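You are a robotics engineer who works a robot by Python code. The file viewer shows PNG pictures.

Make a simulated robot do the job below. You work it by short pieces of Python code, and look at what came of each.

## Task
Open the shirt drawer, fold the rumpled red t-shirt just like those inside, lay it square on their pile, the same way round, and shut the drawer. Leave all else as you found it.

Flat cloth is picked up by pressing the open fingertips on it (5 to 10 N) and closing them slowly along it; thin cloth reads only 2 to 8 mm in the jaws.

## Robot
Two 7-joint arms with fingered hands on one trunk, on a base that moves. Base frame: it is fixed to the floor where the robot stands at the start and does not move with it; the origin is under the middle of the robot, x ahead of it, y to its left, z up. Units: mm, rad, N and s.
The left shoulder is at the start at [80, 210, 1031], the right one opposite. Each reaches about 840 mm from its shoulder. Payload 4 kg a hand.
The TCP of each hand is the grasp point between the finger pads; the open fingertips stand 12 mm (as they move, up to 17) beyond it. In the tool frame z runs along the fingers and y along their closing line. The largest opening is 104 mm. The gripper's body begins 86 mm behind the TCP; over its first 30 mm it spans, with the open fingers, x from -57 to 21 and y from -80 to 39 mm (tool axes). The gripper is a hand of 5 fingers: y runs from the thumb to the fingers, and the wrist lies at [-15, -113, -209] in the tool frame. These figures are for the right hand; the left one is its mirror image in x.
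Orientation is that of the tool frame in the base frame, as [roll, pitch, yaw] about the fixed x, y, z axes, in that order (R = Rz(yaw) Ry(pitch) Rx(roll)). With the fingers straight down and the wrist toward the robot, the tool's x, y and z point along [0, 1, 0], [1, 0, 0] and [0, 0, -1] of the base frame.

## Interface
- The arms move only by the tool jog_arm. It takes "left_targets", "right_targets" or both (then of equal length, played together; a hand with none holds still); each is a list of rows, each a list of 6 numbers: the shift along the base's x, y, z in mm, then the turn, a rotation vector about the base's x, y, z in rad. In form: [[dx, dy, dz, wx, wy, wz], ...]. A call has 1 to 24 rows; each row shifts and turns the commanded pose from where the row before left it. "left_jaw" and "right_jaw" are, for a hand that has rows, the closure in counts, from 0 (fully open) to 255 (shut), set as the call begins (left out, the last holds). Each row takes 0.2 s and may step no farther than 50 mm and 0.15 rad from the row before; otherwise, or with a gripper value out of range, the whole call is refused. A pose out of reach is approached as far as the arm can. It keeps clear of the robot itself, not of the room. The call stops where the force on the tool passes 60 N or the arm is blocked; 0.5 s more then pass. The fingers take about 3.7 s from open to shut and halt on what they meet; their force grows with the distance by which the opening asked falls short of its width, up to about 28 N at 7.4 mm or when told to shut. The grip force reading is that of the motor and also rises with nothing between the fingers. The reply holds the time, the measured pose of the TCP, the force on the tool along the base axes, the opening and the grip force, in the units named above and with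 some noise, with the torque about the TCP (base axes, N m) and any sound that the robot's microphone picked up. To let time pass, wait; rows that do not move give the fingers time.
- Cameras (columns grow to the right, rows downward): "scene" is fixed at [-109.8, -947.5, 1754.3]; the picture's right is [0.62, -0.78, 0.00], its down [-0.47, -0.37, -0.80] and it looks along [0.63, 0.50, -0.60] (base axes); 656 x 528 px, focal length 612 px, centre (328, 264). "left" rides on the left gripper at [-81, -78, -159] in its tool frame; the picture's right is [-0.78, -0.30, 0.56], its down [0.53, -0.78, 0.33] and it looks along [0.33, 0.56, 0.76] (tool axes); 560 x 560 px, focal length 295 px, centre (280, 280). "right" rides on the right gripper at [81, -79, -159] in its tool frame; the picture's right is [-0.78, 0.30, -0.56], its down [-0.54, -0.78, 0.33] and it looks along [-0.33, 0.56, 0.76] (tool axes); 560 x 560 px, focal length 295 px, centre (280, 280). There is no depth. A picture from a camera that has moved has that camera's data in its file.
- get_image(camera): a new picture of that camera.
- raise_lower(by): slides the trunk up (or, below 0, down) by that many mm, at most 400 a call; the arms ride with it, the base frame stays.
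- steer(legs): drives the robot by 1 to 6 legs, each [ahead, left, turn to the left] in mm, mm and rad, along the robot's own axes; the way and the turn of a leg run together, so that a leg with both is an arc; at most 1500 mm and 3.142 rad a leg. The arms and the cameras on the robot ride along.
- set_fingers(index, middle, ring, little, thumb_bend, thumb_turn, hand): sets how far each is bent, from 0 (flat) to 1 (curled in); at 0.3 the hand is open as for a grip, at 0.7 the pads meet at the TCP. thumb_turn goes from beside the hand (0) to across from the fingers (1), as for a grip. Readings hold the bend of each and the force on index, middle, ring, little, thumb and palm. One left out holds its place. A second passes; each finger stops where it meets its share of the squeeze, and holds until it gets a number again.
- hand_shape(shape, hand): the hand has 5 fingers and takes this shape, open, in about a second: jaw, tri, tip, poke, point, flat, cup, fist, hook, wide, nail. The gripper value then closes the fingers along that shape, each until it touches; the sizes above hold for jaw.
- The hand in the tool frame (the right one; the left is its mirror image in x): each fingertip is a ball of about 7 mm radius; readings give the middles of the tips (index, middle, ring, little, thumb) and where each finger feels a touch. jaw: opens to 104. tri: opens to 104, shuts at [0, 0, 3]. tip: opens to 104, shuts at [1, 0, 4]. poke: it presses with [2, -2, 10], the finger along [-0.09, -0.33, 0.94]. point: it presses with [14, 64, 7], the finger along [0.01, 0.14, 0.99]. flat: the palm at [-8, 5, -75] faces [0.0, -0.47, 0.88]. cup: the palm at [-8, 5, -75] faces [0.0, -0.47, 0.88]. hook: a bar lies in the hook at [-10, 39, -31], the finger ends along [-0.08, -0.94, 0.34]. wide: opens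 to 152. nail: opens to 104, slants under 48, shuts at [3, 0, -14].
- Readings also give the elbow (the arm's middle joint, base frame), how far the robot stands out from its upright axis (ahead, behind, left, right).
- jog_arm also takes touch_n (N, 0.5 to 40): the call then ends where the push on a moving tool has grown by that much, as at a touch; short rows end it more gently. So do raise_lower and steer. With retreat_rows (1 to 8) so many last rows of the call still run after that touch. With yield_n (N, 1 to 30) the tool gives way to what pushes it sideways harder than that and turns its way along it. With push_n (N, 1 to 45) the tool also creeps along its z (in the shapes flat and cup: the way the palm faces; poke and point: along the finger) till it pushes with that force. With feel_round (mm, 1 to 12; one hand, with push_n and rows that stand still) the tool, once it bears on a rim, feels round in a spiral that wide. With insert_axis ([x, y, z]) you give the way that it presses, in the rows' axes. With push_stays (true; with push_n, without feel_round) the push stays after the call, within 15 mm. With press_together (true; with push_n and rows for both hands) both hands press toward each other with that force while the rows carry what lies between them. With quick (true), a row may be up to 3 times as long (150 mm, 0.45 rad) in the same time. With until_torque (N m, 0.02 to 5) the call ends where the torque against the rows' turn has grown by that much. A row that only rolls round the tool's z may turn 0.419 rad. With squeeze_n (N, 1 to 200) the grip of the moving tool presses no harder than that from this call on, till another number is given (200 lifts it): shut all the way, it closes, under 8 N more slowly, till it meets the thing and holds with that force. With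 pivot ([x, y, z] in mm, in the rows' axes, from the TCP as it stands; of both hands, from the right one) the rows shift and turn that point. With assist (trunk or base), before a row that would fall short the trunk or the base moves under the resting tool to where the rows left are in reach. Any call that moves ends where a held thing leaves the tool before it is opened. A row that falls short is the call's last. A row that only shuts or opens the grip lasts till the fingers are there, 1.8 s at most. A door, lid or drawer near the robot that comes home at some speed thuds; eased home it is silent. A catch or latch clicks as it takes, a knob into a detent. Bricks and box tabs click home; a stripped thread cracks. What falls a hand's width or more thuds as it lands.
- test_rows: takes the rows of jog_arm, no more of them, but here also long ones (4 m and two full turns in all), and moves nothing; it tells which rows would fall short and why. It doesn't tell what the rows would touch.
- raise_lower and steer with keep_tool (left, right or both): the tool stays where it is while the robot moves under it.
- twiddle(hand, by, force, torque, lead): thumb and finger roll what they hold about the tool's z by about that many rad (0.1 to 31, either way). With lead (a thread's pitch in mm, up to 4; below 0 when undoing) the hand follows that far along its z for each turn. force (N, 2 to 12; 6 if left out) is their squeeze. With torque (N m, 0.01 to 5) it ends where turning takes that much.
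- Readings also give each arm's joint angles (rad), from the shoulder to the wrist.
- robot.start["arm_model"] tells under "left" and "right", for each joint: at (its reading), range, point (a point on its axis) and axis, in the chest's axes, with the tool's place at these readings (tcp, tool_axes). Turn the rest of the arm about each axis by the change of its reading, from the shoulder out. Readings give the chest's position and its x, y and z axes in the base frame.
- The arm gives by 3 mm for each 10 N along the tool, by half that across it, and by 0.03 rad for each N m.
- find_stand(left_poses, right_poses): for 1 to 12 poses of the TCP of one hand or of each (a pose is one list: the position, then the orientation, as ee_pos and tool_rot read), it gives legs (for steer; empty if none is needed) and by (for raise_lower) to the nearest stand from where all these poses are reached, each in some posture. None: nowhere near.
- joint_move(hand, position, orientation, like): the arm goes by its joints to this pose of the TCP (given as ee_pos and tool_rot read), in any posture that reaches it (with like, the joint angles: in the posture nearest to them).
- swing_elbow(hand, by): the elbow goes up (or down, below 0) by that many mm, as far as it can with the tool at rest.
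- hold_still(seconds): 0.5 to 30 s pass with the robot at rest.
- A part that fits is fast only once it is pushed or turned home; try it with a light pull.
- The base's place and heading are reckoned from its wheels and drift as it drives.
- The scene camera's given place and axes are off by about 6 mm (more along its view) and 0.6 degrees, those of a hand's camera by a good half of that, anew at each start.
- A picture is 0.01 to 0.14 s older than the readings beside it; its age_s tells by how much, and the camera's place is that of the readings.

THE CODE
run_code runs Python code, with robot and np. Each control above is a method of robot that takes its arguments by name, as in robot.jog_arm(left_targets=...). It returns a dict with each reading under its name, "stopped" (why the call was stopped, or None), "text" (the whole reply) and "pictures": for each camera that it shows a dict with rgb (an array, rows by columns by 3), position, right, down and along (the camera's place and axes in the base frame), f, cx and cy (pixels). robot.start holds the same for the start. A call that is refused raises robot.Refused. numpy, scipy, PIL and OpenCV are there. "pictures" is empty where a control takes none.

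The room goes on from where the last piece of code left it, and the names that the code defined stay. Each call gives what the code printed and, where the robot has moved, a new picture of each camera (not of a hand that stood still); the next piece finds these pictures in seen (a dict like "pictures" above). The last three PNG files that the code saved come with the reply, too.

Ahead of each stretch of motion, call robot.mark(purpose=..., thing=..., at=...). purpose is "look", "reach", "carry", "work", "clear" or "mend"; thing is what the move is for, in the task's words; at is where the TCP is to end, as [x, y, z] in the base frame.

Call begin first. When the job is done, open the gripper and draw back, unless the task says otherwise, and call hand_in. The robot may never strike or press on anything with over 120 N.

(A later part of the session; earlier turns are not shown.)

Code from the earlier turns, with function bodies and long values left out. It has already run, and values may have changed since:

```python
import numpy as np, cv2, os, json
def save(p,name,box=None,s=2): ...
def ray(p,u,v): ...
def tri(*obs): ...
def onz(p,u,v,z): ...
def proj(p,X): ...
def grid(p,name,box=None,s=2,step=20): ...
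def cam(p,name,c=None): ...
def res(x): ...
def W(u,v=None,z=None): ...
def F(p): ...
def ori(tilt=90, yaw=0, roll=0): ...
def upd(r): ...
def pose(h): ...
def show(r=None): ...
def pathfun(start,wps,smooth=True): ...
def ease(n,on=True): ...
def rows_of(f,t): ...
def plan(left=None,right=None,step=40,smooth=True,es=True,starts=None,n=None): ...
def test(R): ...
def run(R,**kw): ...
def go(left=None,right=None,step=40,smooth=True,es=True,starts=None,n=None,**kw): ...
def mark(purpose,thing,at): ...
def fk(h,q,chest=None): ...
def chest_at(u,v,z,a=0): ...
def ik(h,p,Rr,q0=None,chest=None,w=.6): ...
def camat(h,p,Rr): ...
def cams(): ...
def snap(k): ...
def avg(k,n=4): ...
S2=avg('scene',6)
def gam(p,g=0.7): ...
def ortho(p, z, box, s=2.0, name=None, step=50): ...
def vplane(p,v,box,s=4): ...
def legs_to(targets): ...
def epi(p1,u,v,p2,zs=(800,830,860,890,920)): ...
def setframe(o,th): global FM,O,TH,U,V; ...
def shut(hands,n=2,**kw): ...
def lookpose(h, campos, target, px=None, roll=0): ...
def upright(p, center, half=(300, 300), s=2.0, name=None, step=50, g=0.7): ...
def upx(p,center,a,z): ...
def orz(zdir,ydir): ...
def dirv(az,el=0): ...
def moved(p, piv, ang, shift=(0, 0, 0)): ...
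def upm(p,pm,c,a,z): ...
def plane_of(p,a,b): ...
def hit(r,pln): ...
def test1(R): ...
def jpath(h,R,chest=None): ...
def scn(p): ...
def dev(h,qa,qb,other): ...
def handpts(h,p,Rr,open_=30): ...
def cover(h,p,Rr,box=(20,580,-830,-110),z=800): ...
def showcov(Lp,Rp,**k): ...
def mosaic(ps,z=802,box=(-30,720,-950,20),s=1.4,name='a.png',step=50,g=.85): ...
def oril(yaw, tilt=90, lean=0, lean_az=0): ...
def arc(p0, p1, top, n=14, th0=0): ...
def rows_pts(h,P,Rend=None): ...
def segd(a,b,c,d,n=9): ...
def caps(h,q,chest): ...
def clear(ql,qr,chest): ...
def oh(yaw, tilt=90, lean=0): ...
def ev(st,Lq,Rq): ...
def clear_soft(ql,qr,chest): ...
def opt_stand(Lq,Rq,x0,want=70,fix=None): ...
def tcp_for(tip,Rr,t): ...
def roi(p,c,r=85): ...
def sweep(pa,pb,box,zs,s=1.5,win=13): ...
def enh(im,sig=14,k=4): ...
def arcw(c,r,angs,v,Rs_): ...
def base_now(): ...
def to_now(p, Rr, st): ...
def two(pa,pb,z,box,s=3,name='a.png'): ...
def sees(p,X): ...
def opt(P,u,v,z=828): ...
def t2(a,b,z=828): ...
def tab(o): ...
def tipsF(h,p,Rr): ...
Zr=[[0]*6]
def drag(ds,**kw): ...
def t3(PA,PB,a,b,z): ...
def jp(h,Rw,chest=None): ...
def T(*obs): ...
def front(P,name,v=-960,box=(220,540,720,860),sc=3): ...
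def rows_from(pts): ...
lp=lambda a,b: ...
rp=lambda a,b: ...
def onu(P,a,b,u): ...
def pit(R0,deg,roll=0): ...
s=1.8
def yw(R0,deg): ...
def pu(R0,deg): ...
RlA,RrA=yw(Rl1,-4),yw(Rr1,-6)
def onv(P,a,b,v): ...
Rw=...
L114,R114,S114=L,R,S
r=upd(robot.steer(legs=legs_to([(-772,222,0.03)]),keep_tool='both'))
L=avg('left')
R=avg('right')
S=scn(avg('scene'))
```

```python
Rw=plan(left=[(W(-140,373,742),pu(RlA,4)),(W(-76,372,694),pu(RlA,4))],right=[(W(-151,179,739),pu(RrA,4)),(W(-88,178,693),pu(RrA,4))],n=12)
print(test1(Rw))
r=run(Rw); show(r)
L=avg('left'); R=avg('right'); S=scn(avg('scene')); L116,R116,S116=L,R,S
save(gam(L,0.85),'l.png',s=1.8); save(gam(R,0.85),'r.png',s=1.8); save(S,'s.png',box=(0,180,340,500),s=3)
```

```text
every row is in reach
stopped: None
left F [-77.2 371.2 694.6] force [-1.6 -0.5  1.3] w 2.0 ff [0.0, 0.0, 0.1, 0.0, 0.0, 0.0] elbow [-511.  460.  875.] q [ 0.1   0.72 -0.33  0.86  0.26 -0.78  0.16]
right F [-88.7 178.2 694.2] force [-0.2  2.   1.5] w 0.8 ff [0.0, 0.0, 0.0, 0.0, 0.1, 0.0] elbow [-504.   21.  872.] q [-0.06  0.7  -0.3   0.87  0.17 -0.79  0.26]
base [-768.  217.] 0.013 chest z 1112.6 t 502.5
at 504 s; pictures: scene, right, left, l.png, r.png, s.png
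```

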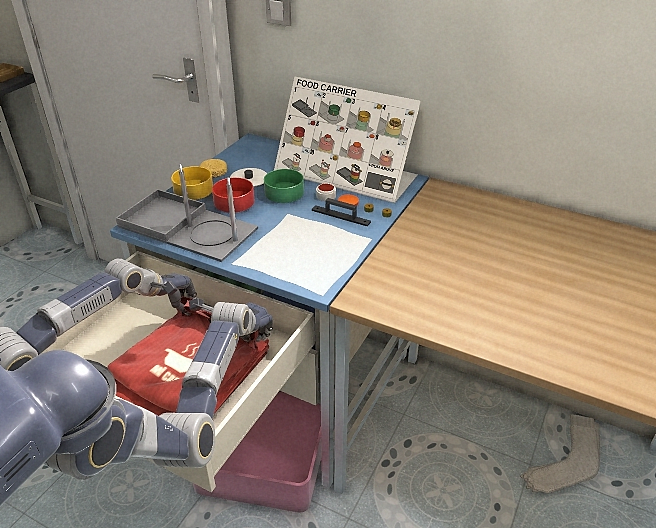

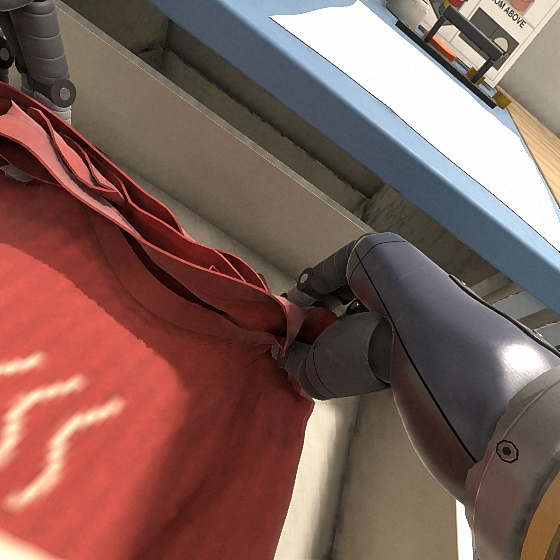

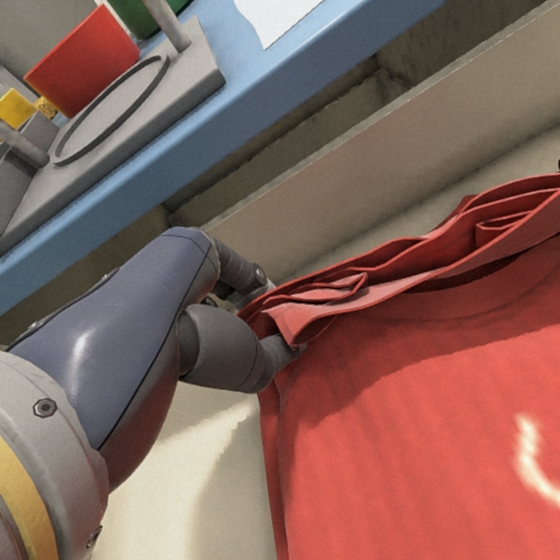

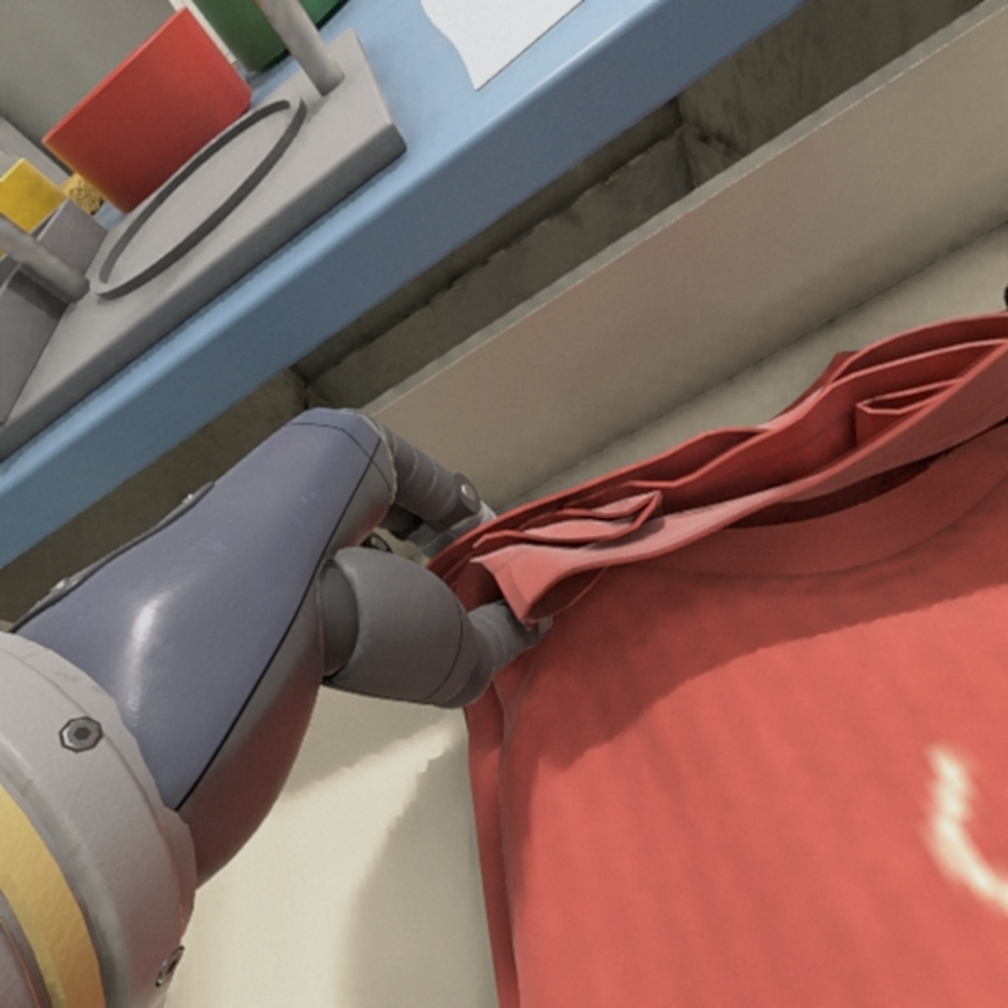

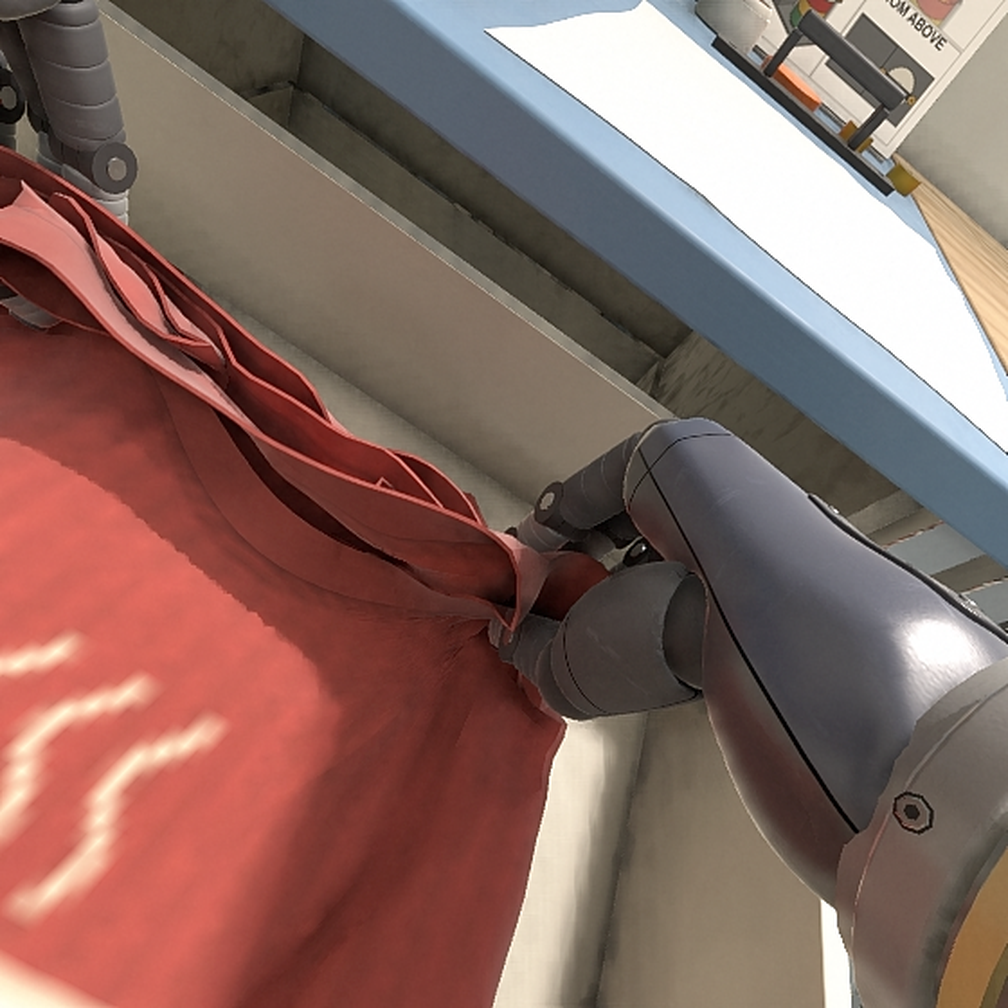

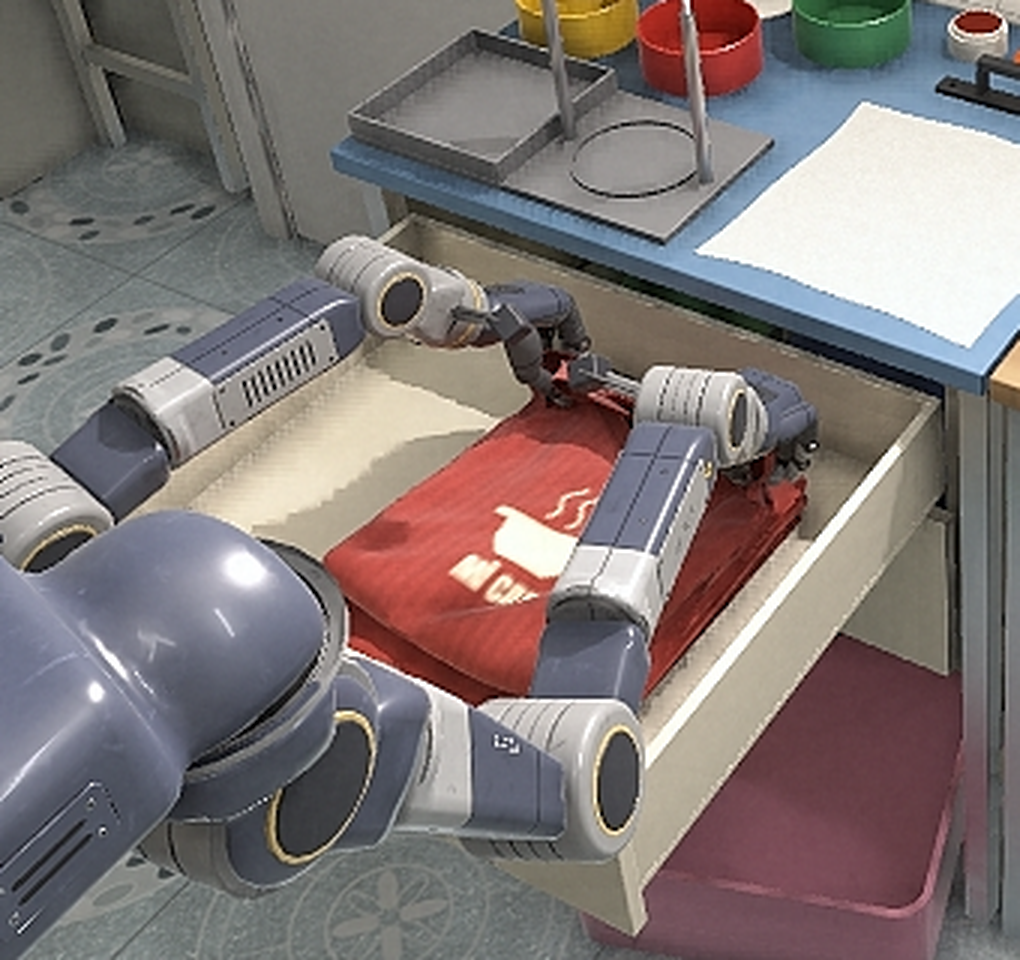

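```python
sp=lambda a,b:(S116,a/3,180+b/3)
print('steam L top',T((L116,940/s,750/s),(R116,75/s,645/s)))
for z in (672,682): print(z,'left tip',F(onz(*sp(497,508),z)).round(),'fold left corner',F(onz(*sp(327,560),z)).round(),'fold mid',F(onz(*sp(450,668),z-10)).round(),'text bl',F(onz(*sp(450,572),z)).round())
print('left edge',[F(onz(L116,a/s,b/s,672)).round().tolist() for a,b in [(468,715),(500,1005),(505,740),(522,1005)]])
print('right edge',[F(onz(R116,a/s,b/s,672)).round().tolist() for a,b in [(563,725),(495,1005)]])
print('neck L',T((L116,528/s,625/s),(R116,0/s,240/s)))
two(scn(S2),S116,670,(-440,20,80,460),s=1.8,name='a.png')
print(tipsF('left',*pose('left'))); print(tipsF('right',*pose('right')))
```

```text
steam L top [-161.7  279.1  684.2]
672 left tip [-206.  345.  672.] fold left corner [-315.  429.  672.] fold mid [-351.  275.  662.] text bl [-280.  332.  672.]
682 left tip [-213.  337.  682.] fold left corner [-321.  420.  682.] fold mid [-356.  268.  672.] text bl [-286.  324.  682.]
left edge [[-101.0, 405.0, 672.0], [-181.0, 414.0, 672.0], [-115.0, 393.0, 672.0], [-183.0, 408.0, 672.0]]
right edge [[-105.0, 133.0, 672.0], [-188.0, 130.0, 672.0]]
neck L [-101.9  353.6  726.3]
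[[-66.1 364.7 692.3]
 [-69.3 380.9 691. ]
 [-74.8 398.7 690.8]
 [-74.7 414.3 700.7]
 [-83.9 366.4 692.5]]
[[-78.8 187.1 691.6]
 [-75.8 167.  688.2]
 [-82.  151.8 688.3]
 [-80.  134.1 699.3]
 [-92.6 174.4 692.4]]
at 504 s; pictures: a.png
```

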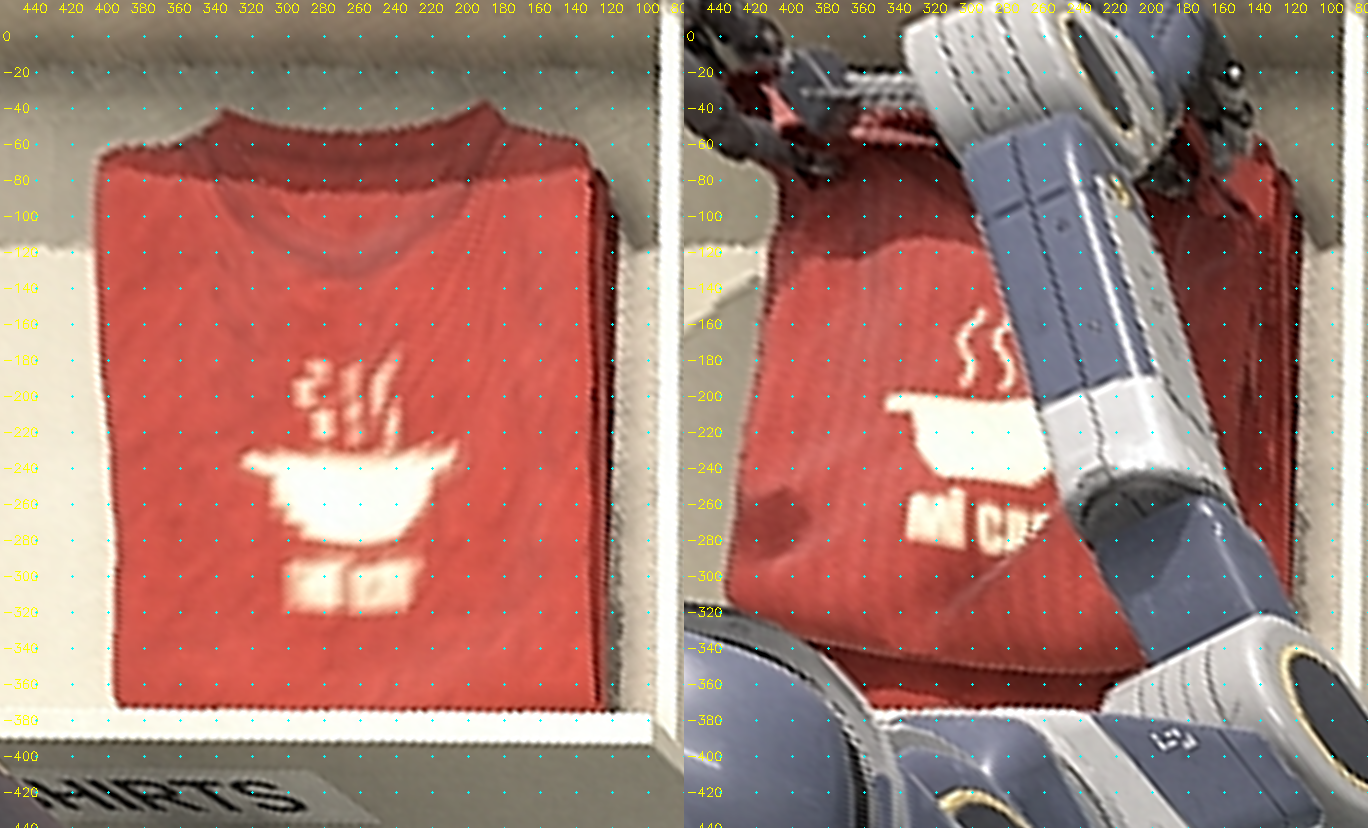

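```python
mark('clear','folded red t-shirt: let go, tipping its collar flat',W(-55,275,745))
t=np.arange(0,10)*0.2
du=np.interp(t,[0,0.5,1.0,1.8],[0,0,8,27]); dz=np.interp(t,[0,0.6,1.0,1.8],[0,0,4,20])
rows=rows_from(np.c_[du,0*t,dz])
r=upd(robot.jog_arm(left_targets=rows,right_targets=rows,left_jaw=200,right_jaw=200)); show(r)
L=avg('left'); R=avg('right'); L117,R117=L,R
save(gam(L,0.8),'l.png',s=1.8); save(gam(R,0.8),'r.png',s=1.8)
```

```text
stopped: None
left F [-49.2 371.9 713.8] force [-0.9 -0.3 -1.3] w 17.6 ff [0.0, 0.1, 0.0, 0.1, 0.1, 0.0] elbow [-485.  457.  897.] q [ 0.08  0.83 -0.32  0.74  0.29 -0.78  0.14]
right F [-60.7 178.2 712.7] force [ 1.4  2.  -0.8] w 21.8 ff [0.0, 0.0, 0.0, 0.0, 0.0, 0.1] elbow [-479.   26.  893.] q [-0.08  0.82 -0.29  0.75  0.2  -0.78  0.24]
base [-768.  217.] 0.013 chest z 1112.5 t 506.7
at 507 s; pictures: scene, right, left, l.png, r.png
```

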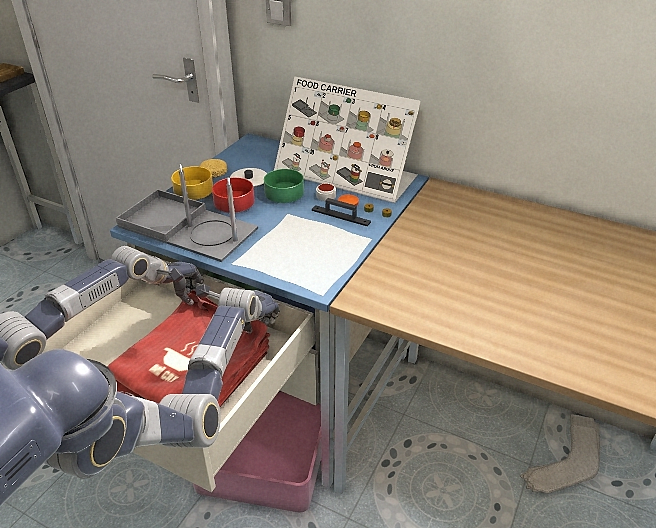

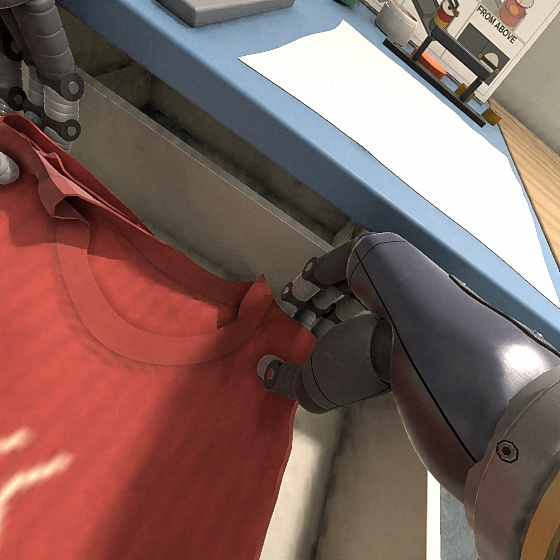

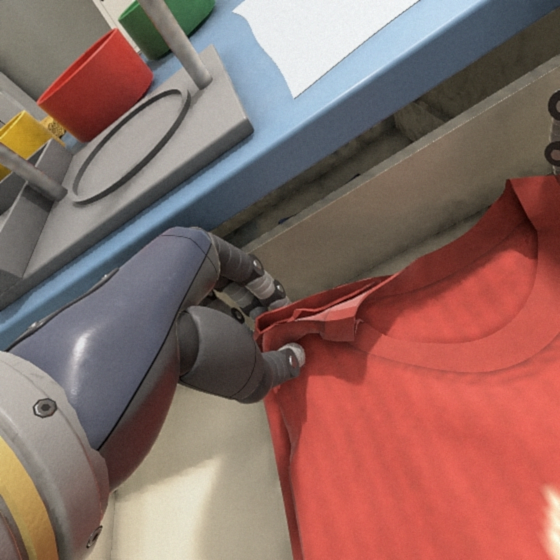

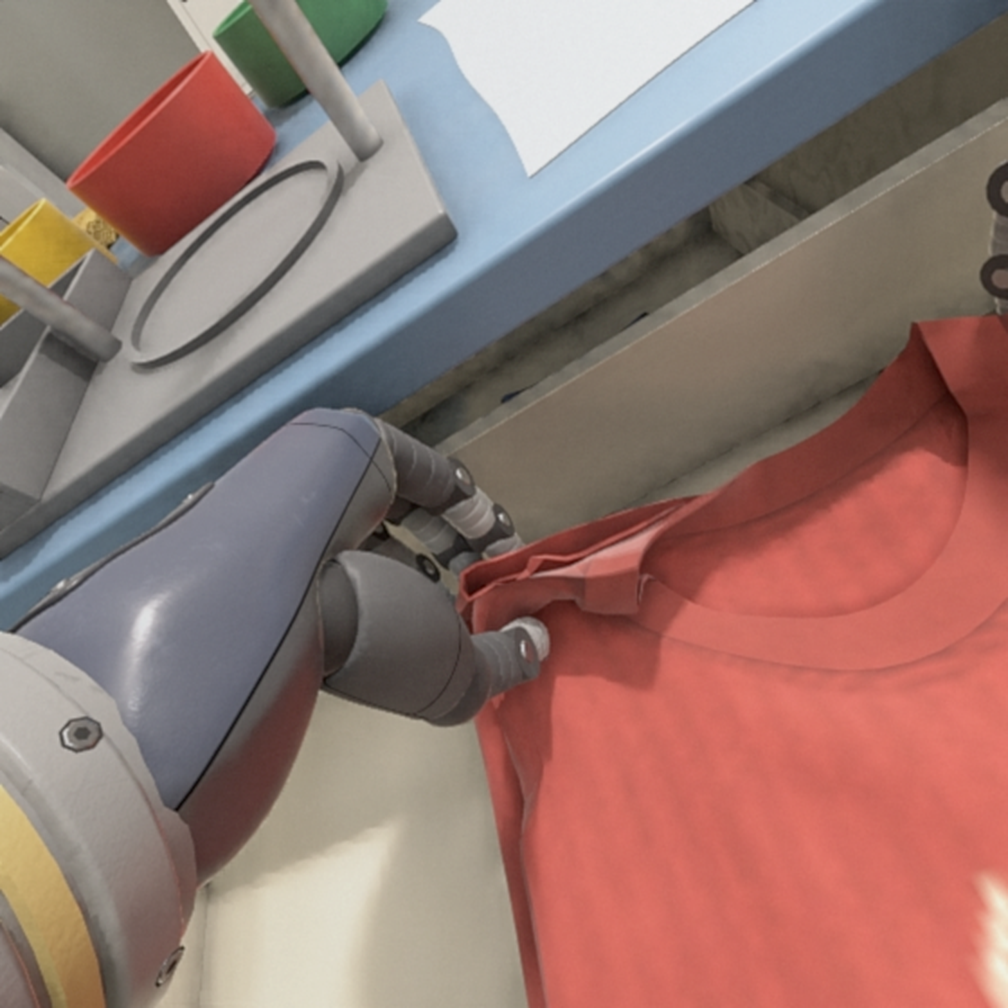

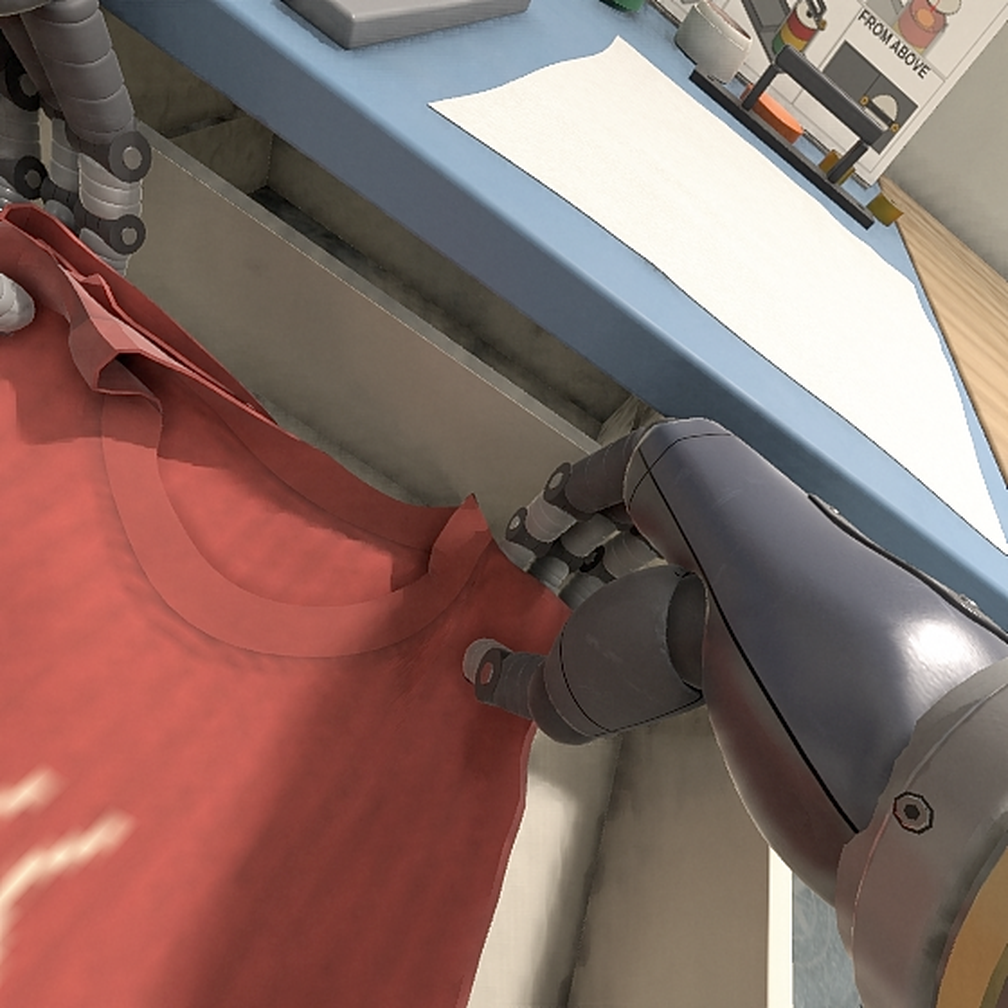

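```python
pl,Rl=pose('left'); pr,Rr_=pose('right')
Rw=plan(left=[(W(-48,372,752),Rl),(W(-75,375,800),Rl),(W(-190,385,860),oh(-12,92))],right=[(W(-58,178,752),Rr_),(W(-85,176,800),Rr_),(W(-190,170,860),oh(12,92))],n=11,smooth=True)
print(test1(Rw))
pl_=pl.copy()
for a in Rw['left']: pl_=pl_+np.array(a[:3]); print(F(pl_).round(),end=' ')
```

```text
every row is in reach
[-49. 372. 723.] [-48. 372. 741.] [-50. 372. 764.] [-63. 374. 786.] [-79. 375. 804.] [-95. 377. 819.] [-115.  379.  832.] [-136.  381.  844.] [-160.  383.  853.] [-180.  384.  858.] [-190.  385.  860.]
at 507 s; pictures: scene
```

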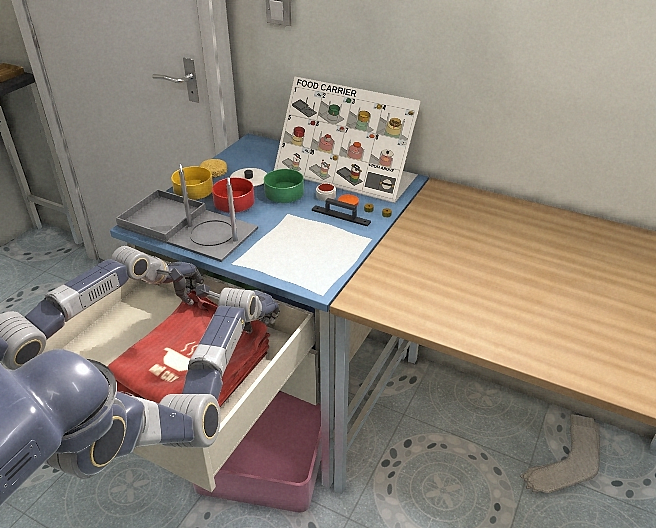

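```python
mark('clear','folded red t-shirt',W(-190,278,860))
r=run(Rw); show(r)
L=avg('left'); R=avg('right'); S=scn(avg('scene')); L118,R118,S118=L,R,S
save(gam(L,0.85),'l.png',s=1.8); save(gam(R,0.85),'r.png',s=1.8); save(S,'s.png',box=(0,180,340,500),s=3)
```

```text
stopped: None
left F [-190.2  385.   859.9] force [ 2.1 -1.  -2.2] w 23.8 ff [0.1, 0.1, 0.0, 0.0, 0.0, 0.1] elbow [-512.  486.  878.] q [ 0.23  0.74 -0.4   1.55  0.31 -1.61  0.04]
right F [-190.3  169.7  860.1] force [ 0.8  1.5 -0.8] w 21.8 ff [0.1, 0.1, 0.1, 0.0, 0.0, 0.0] elbow [-492.   12.  882.] q [-0.02  0.75 -0.38  1.51  0.14 -1.61  0.24]
base [-768.  217.] 0.013 chest z 1113.0 t 509.7
at 510 s; pictures: scene, right, left, l.png, r.png, s.png
```

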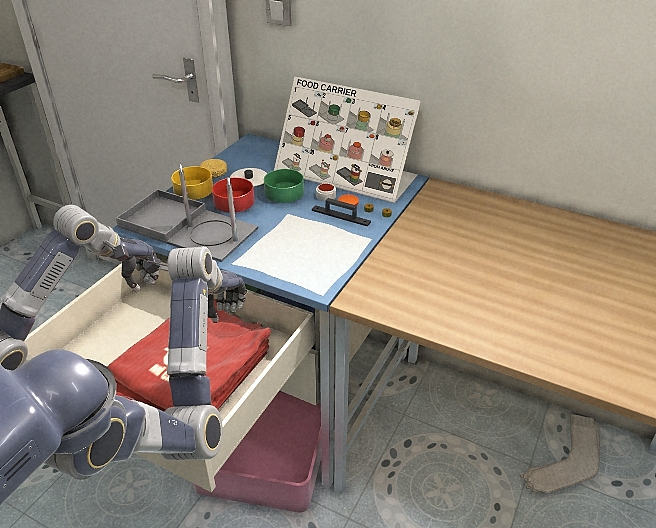

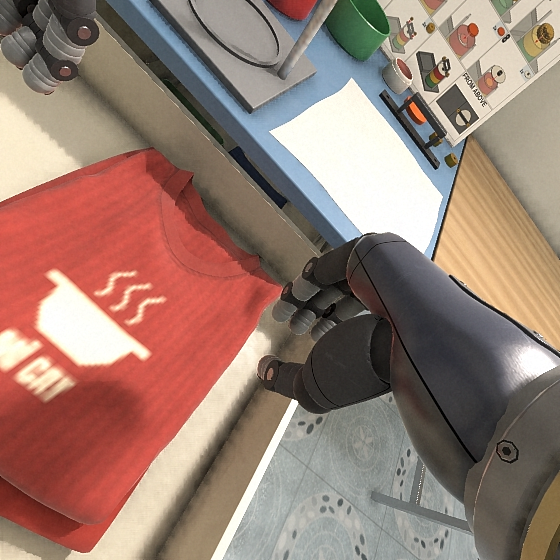

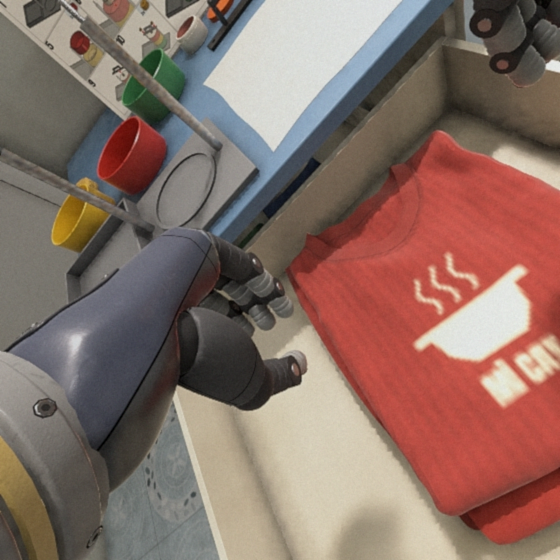

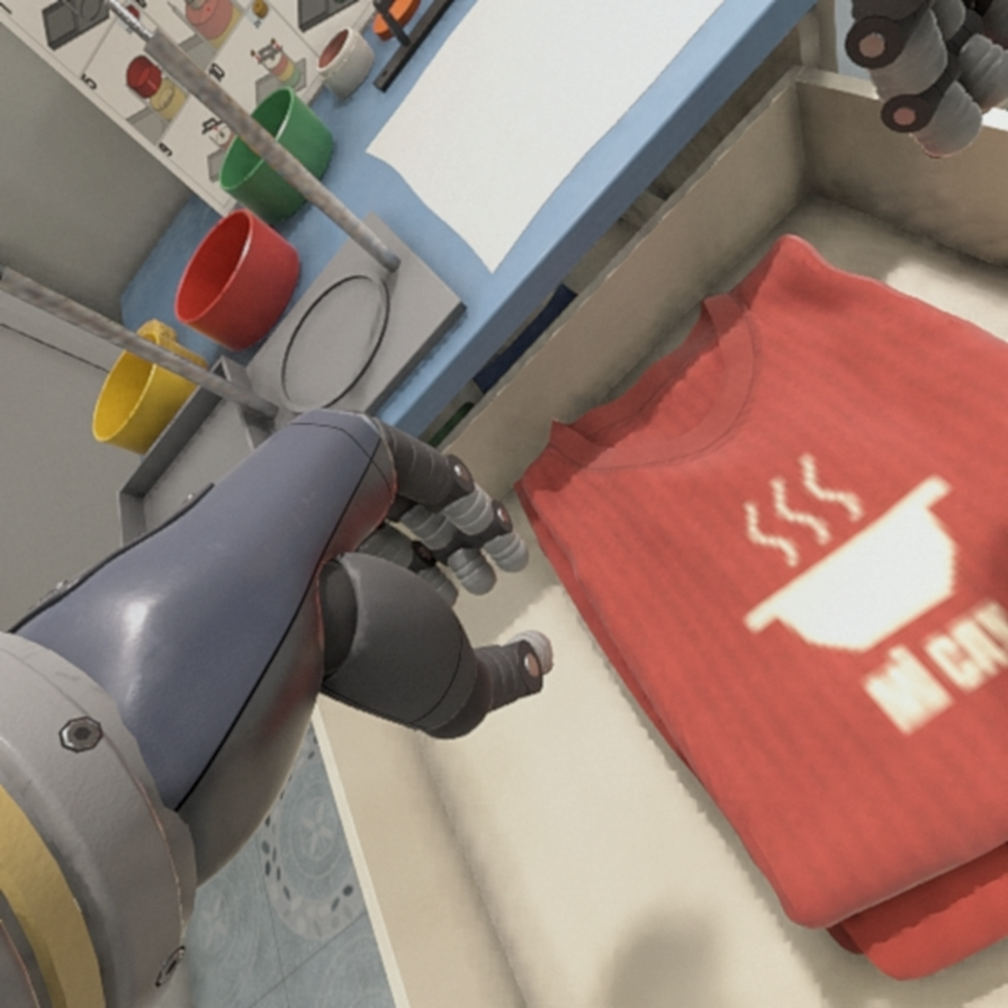

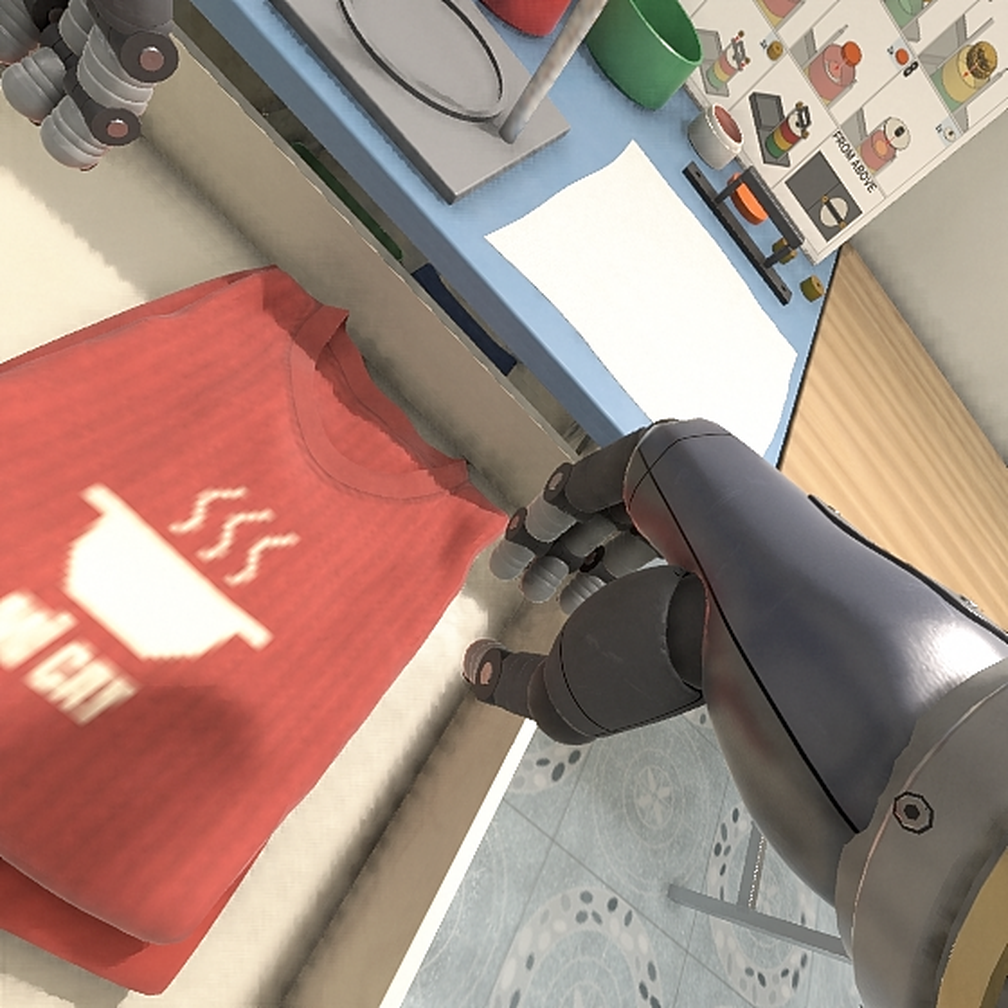

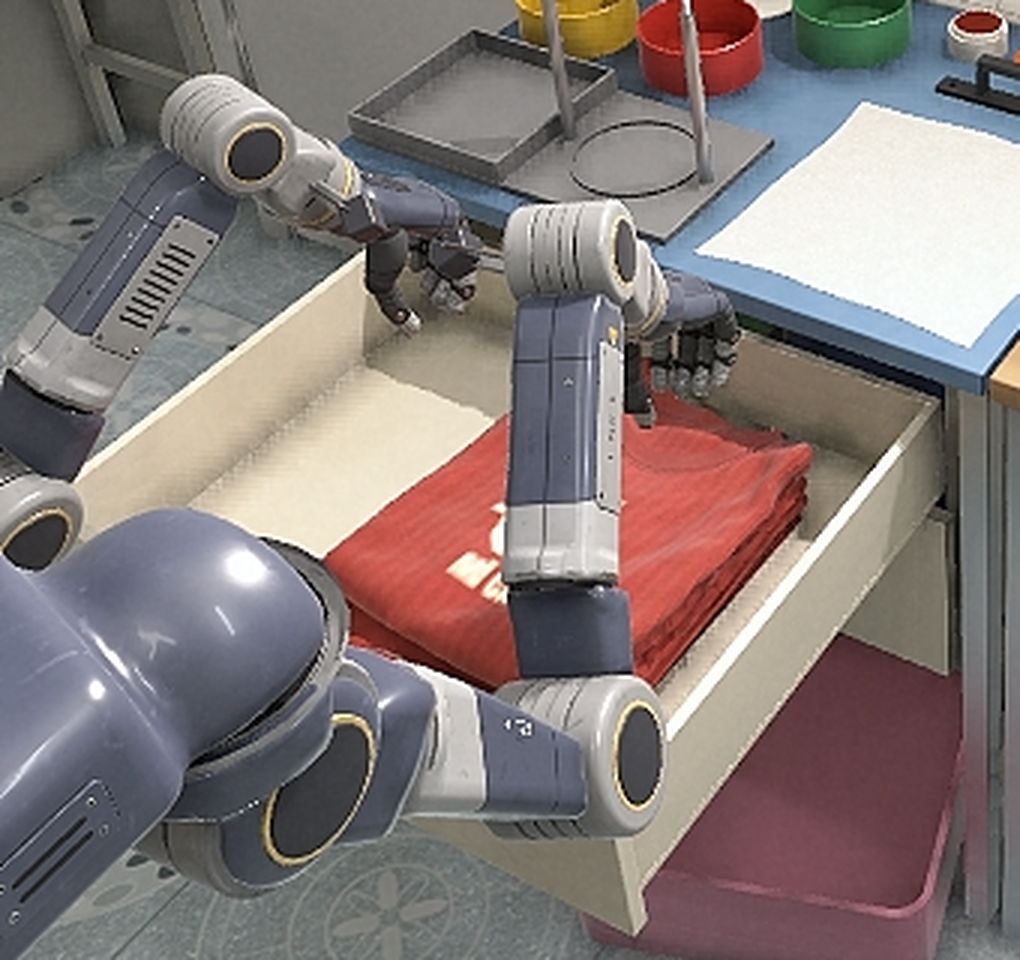

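```python
mosaic([L118,R118],678,box=(-420,40,80,470),s=2.2,name='a.png',step=20)
mosaic([L118,R118],652,box=(-420,40,80,470),s=2.2,name='b.png',step=20)
l=lambda a,b:(L118,a/s,b/s); q=lambda a,b:(R118,a/s,b/s); sp=lambda a,b:(S118,a/3,180+b/3)
print('tips',T(l(748,622),q(85,493)),T(l(946,482),q(268,642)))
print('neck L',T(l(555,421),q(349,312)),'neck R',T(l(722,296),q(465,461)))
print('sh R',T(l(790,236),sp(808,446)),'sh L',T(l(517,487),q(274,267)))
print('fold L',T(l(800,922),sp(327,558)), 'pile FL',F(onz(*l(895,978),650)).round(),'pile FR',F(onz(*q(160,993),650)).round())
for z in (670,680): print('fold R',F(onz(*q(180,940),z)).round(),'fold L',F(onz(*l(805,925),z)).round(),'fold mid',F(onz(*l(1005,842),z)).round(),F(onz(*q(2,858),z)).round())
```

```text
tips [-215.5  333.1  692.7] [-218.8  212.9  691. ]
neck L [ -0.8 336.2 682.2] neck R [-45.5 197.6 708.1]
sh R [-45.6 140.2 695.4] sh L [ -8.  398.5 664.6]
fold L [-328.2  408.9  696.5] pile FL [-369.  399.  650.] pile FR [-363.  133.  650.]
fold R [-340.  146.  670.] fold L [-334.  415.  670.] fold mid [-346.  318.  670.] [-348.  233.  670.]
fold R [-339.  149.  680.] fold L [-332.  412.  680.] fold mid [-344.  318.  680.] [-347.  234.  680.]
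at 510 s; pictures: a.png, b.png
```

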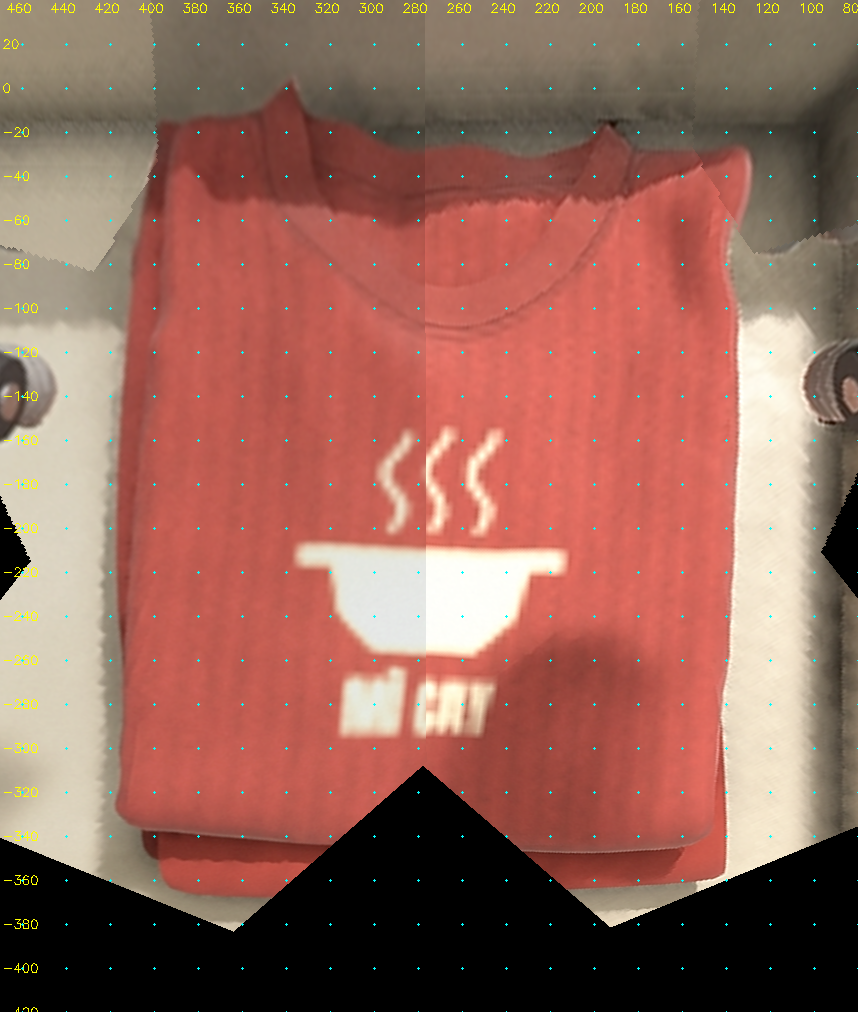

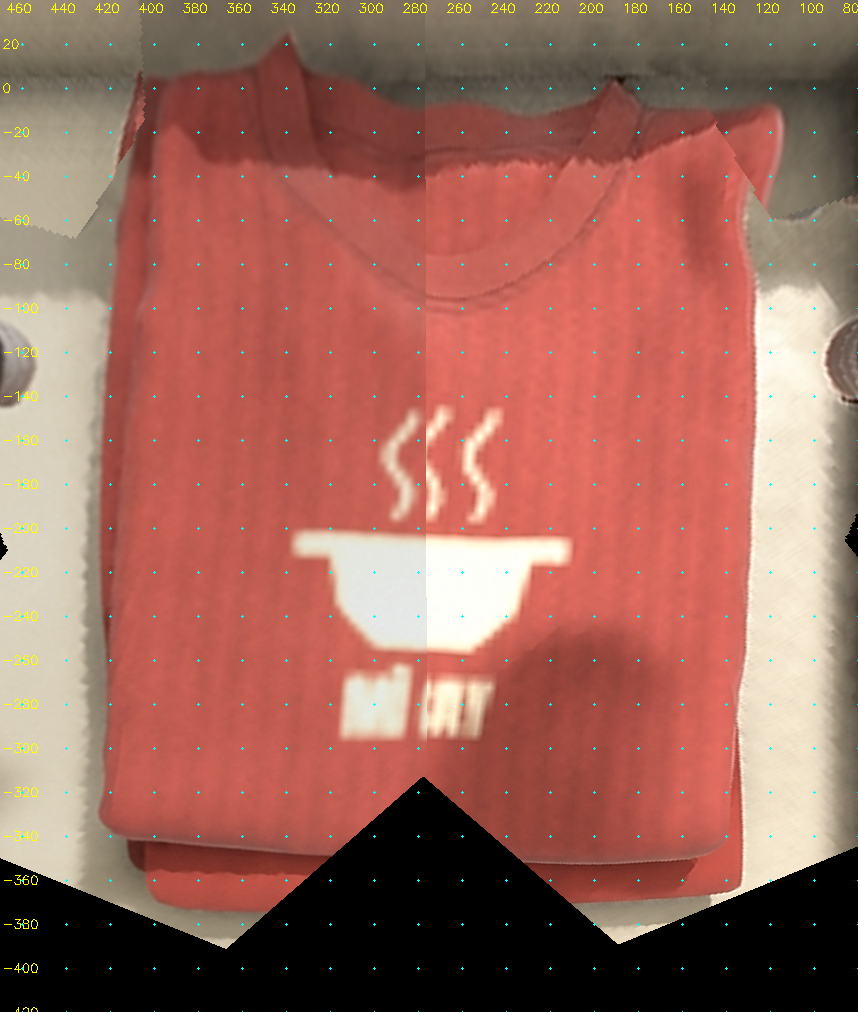

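```python
mark('work','folded red t-shirt: square it on the pile',W(-310,272,678))
oL,oR=oh(-12,90),oh(12,90)
stn=(-768,217,1113,0.7)
ev(stn,((-280,374,680),oL),((-288,176,680),oR)); ev(stn,((-314,365,680),oL),((-302,167,680),oR))
Rw=plan(left=[(W(-270,376,745),oL),(W(-279,374,692),oL)],right=[(W(-277,175,745),oR),(W(-287,176,692),oR)],n=9)
print(test1(Rw))
r=run(Rw)
r=upd(robot.jog_arm(left_targets=[[0,0,-4,0,0,0]]*2+Zr*3,right_targets=[[0,0,-4,0,0,0]]*2+Zr*3,push_n=4)); show(r)
L=avg('left'); R=avg('right'); S=scn(avg('scene')); L119,R119,S119=L,R,S
save(gam(L,0.85),'l.png',s=1.8); save(gam(R,0.85),'r.png',s=1.8); save(S,'s.png',box=(0,180,340,500),s=3)
```

```text
(-768, 217, 1113, 0.7) L [ 0.3   0.12 -0.4   1.65  0.12 -1.12 -0.13] 0.0 R [-0.03  0.17 -0.44  1.6  -0.11 -1.13  0.3 ] 0.0 clr (23, 'cam', 'cam') elb [-677.  441.  813.] [-653.    1.  815.]
(-768, 217, 1113, 0.7) L [ 0.27  0.   -0.37  1.76  0.08 -1.12 -0.13] 0.0 R [-0.02  0.11 -0.42  1.65 -0.11 -1.13  0.27] 0.0 clr (23, 'cam', 'cam') elb [-712.  430.  813.] [-671.    0.  813.]
every row is in reach
stopped: None
left F [-278.7  373.4  684.5] force [ 0.4 -1.2  5.6] w 21.1 ff [0.0, 0.1, 0.0, 0.1, 0.1, 0.1] elbow [-677.  447.  813.] q [ 0.33  0.13 -0.45  1.66  0.12 -1.12 -0.11]
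right F [-286.5  176.2  686.6] force [0.8 2.2 3.3] w 21.8 ff [0.1, 0.0, 0.0, 0.1, 0.0, 0.0] elbow [-651.    3.  814.] q [ 0.01  0.17 -0.46  1.63 -0.1  -1.16  0.3 ]
base [-768.  217.] 0.013 chest z 1113.1 t 513.8
at 514 s; pictures: scene, right, left, l.png, r.png, s.png
```

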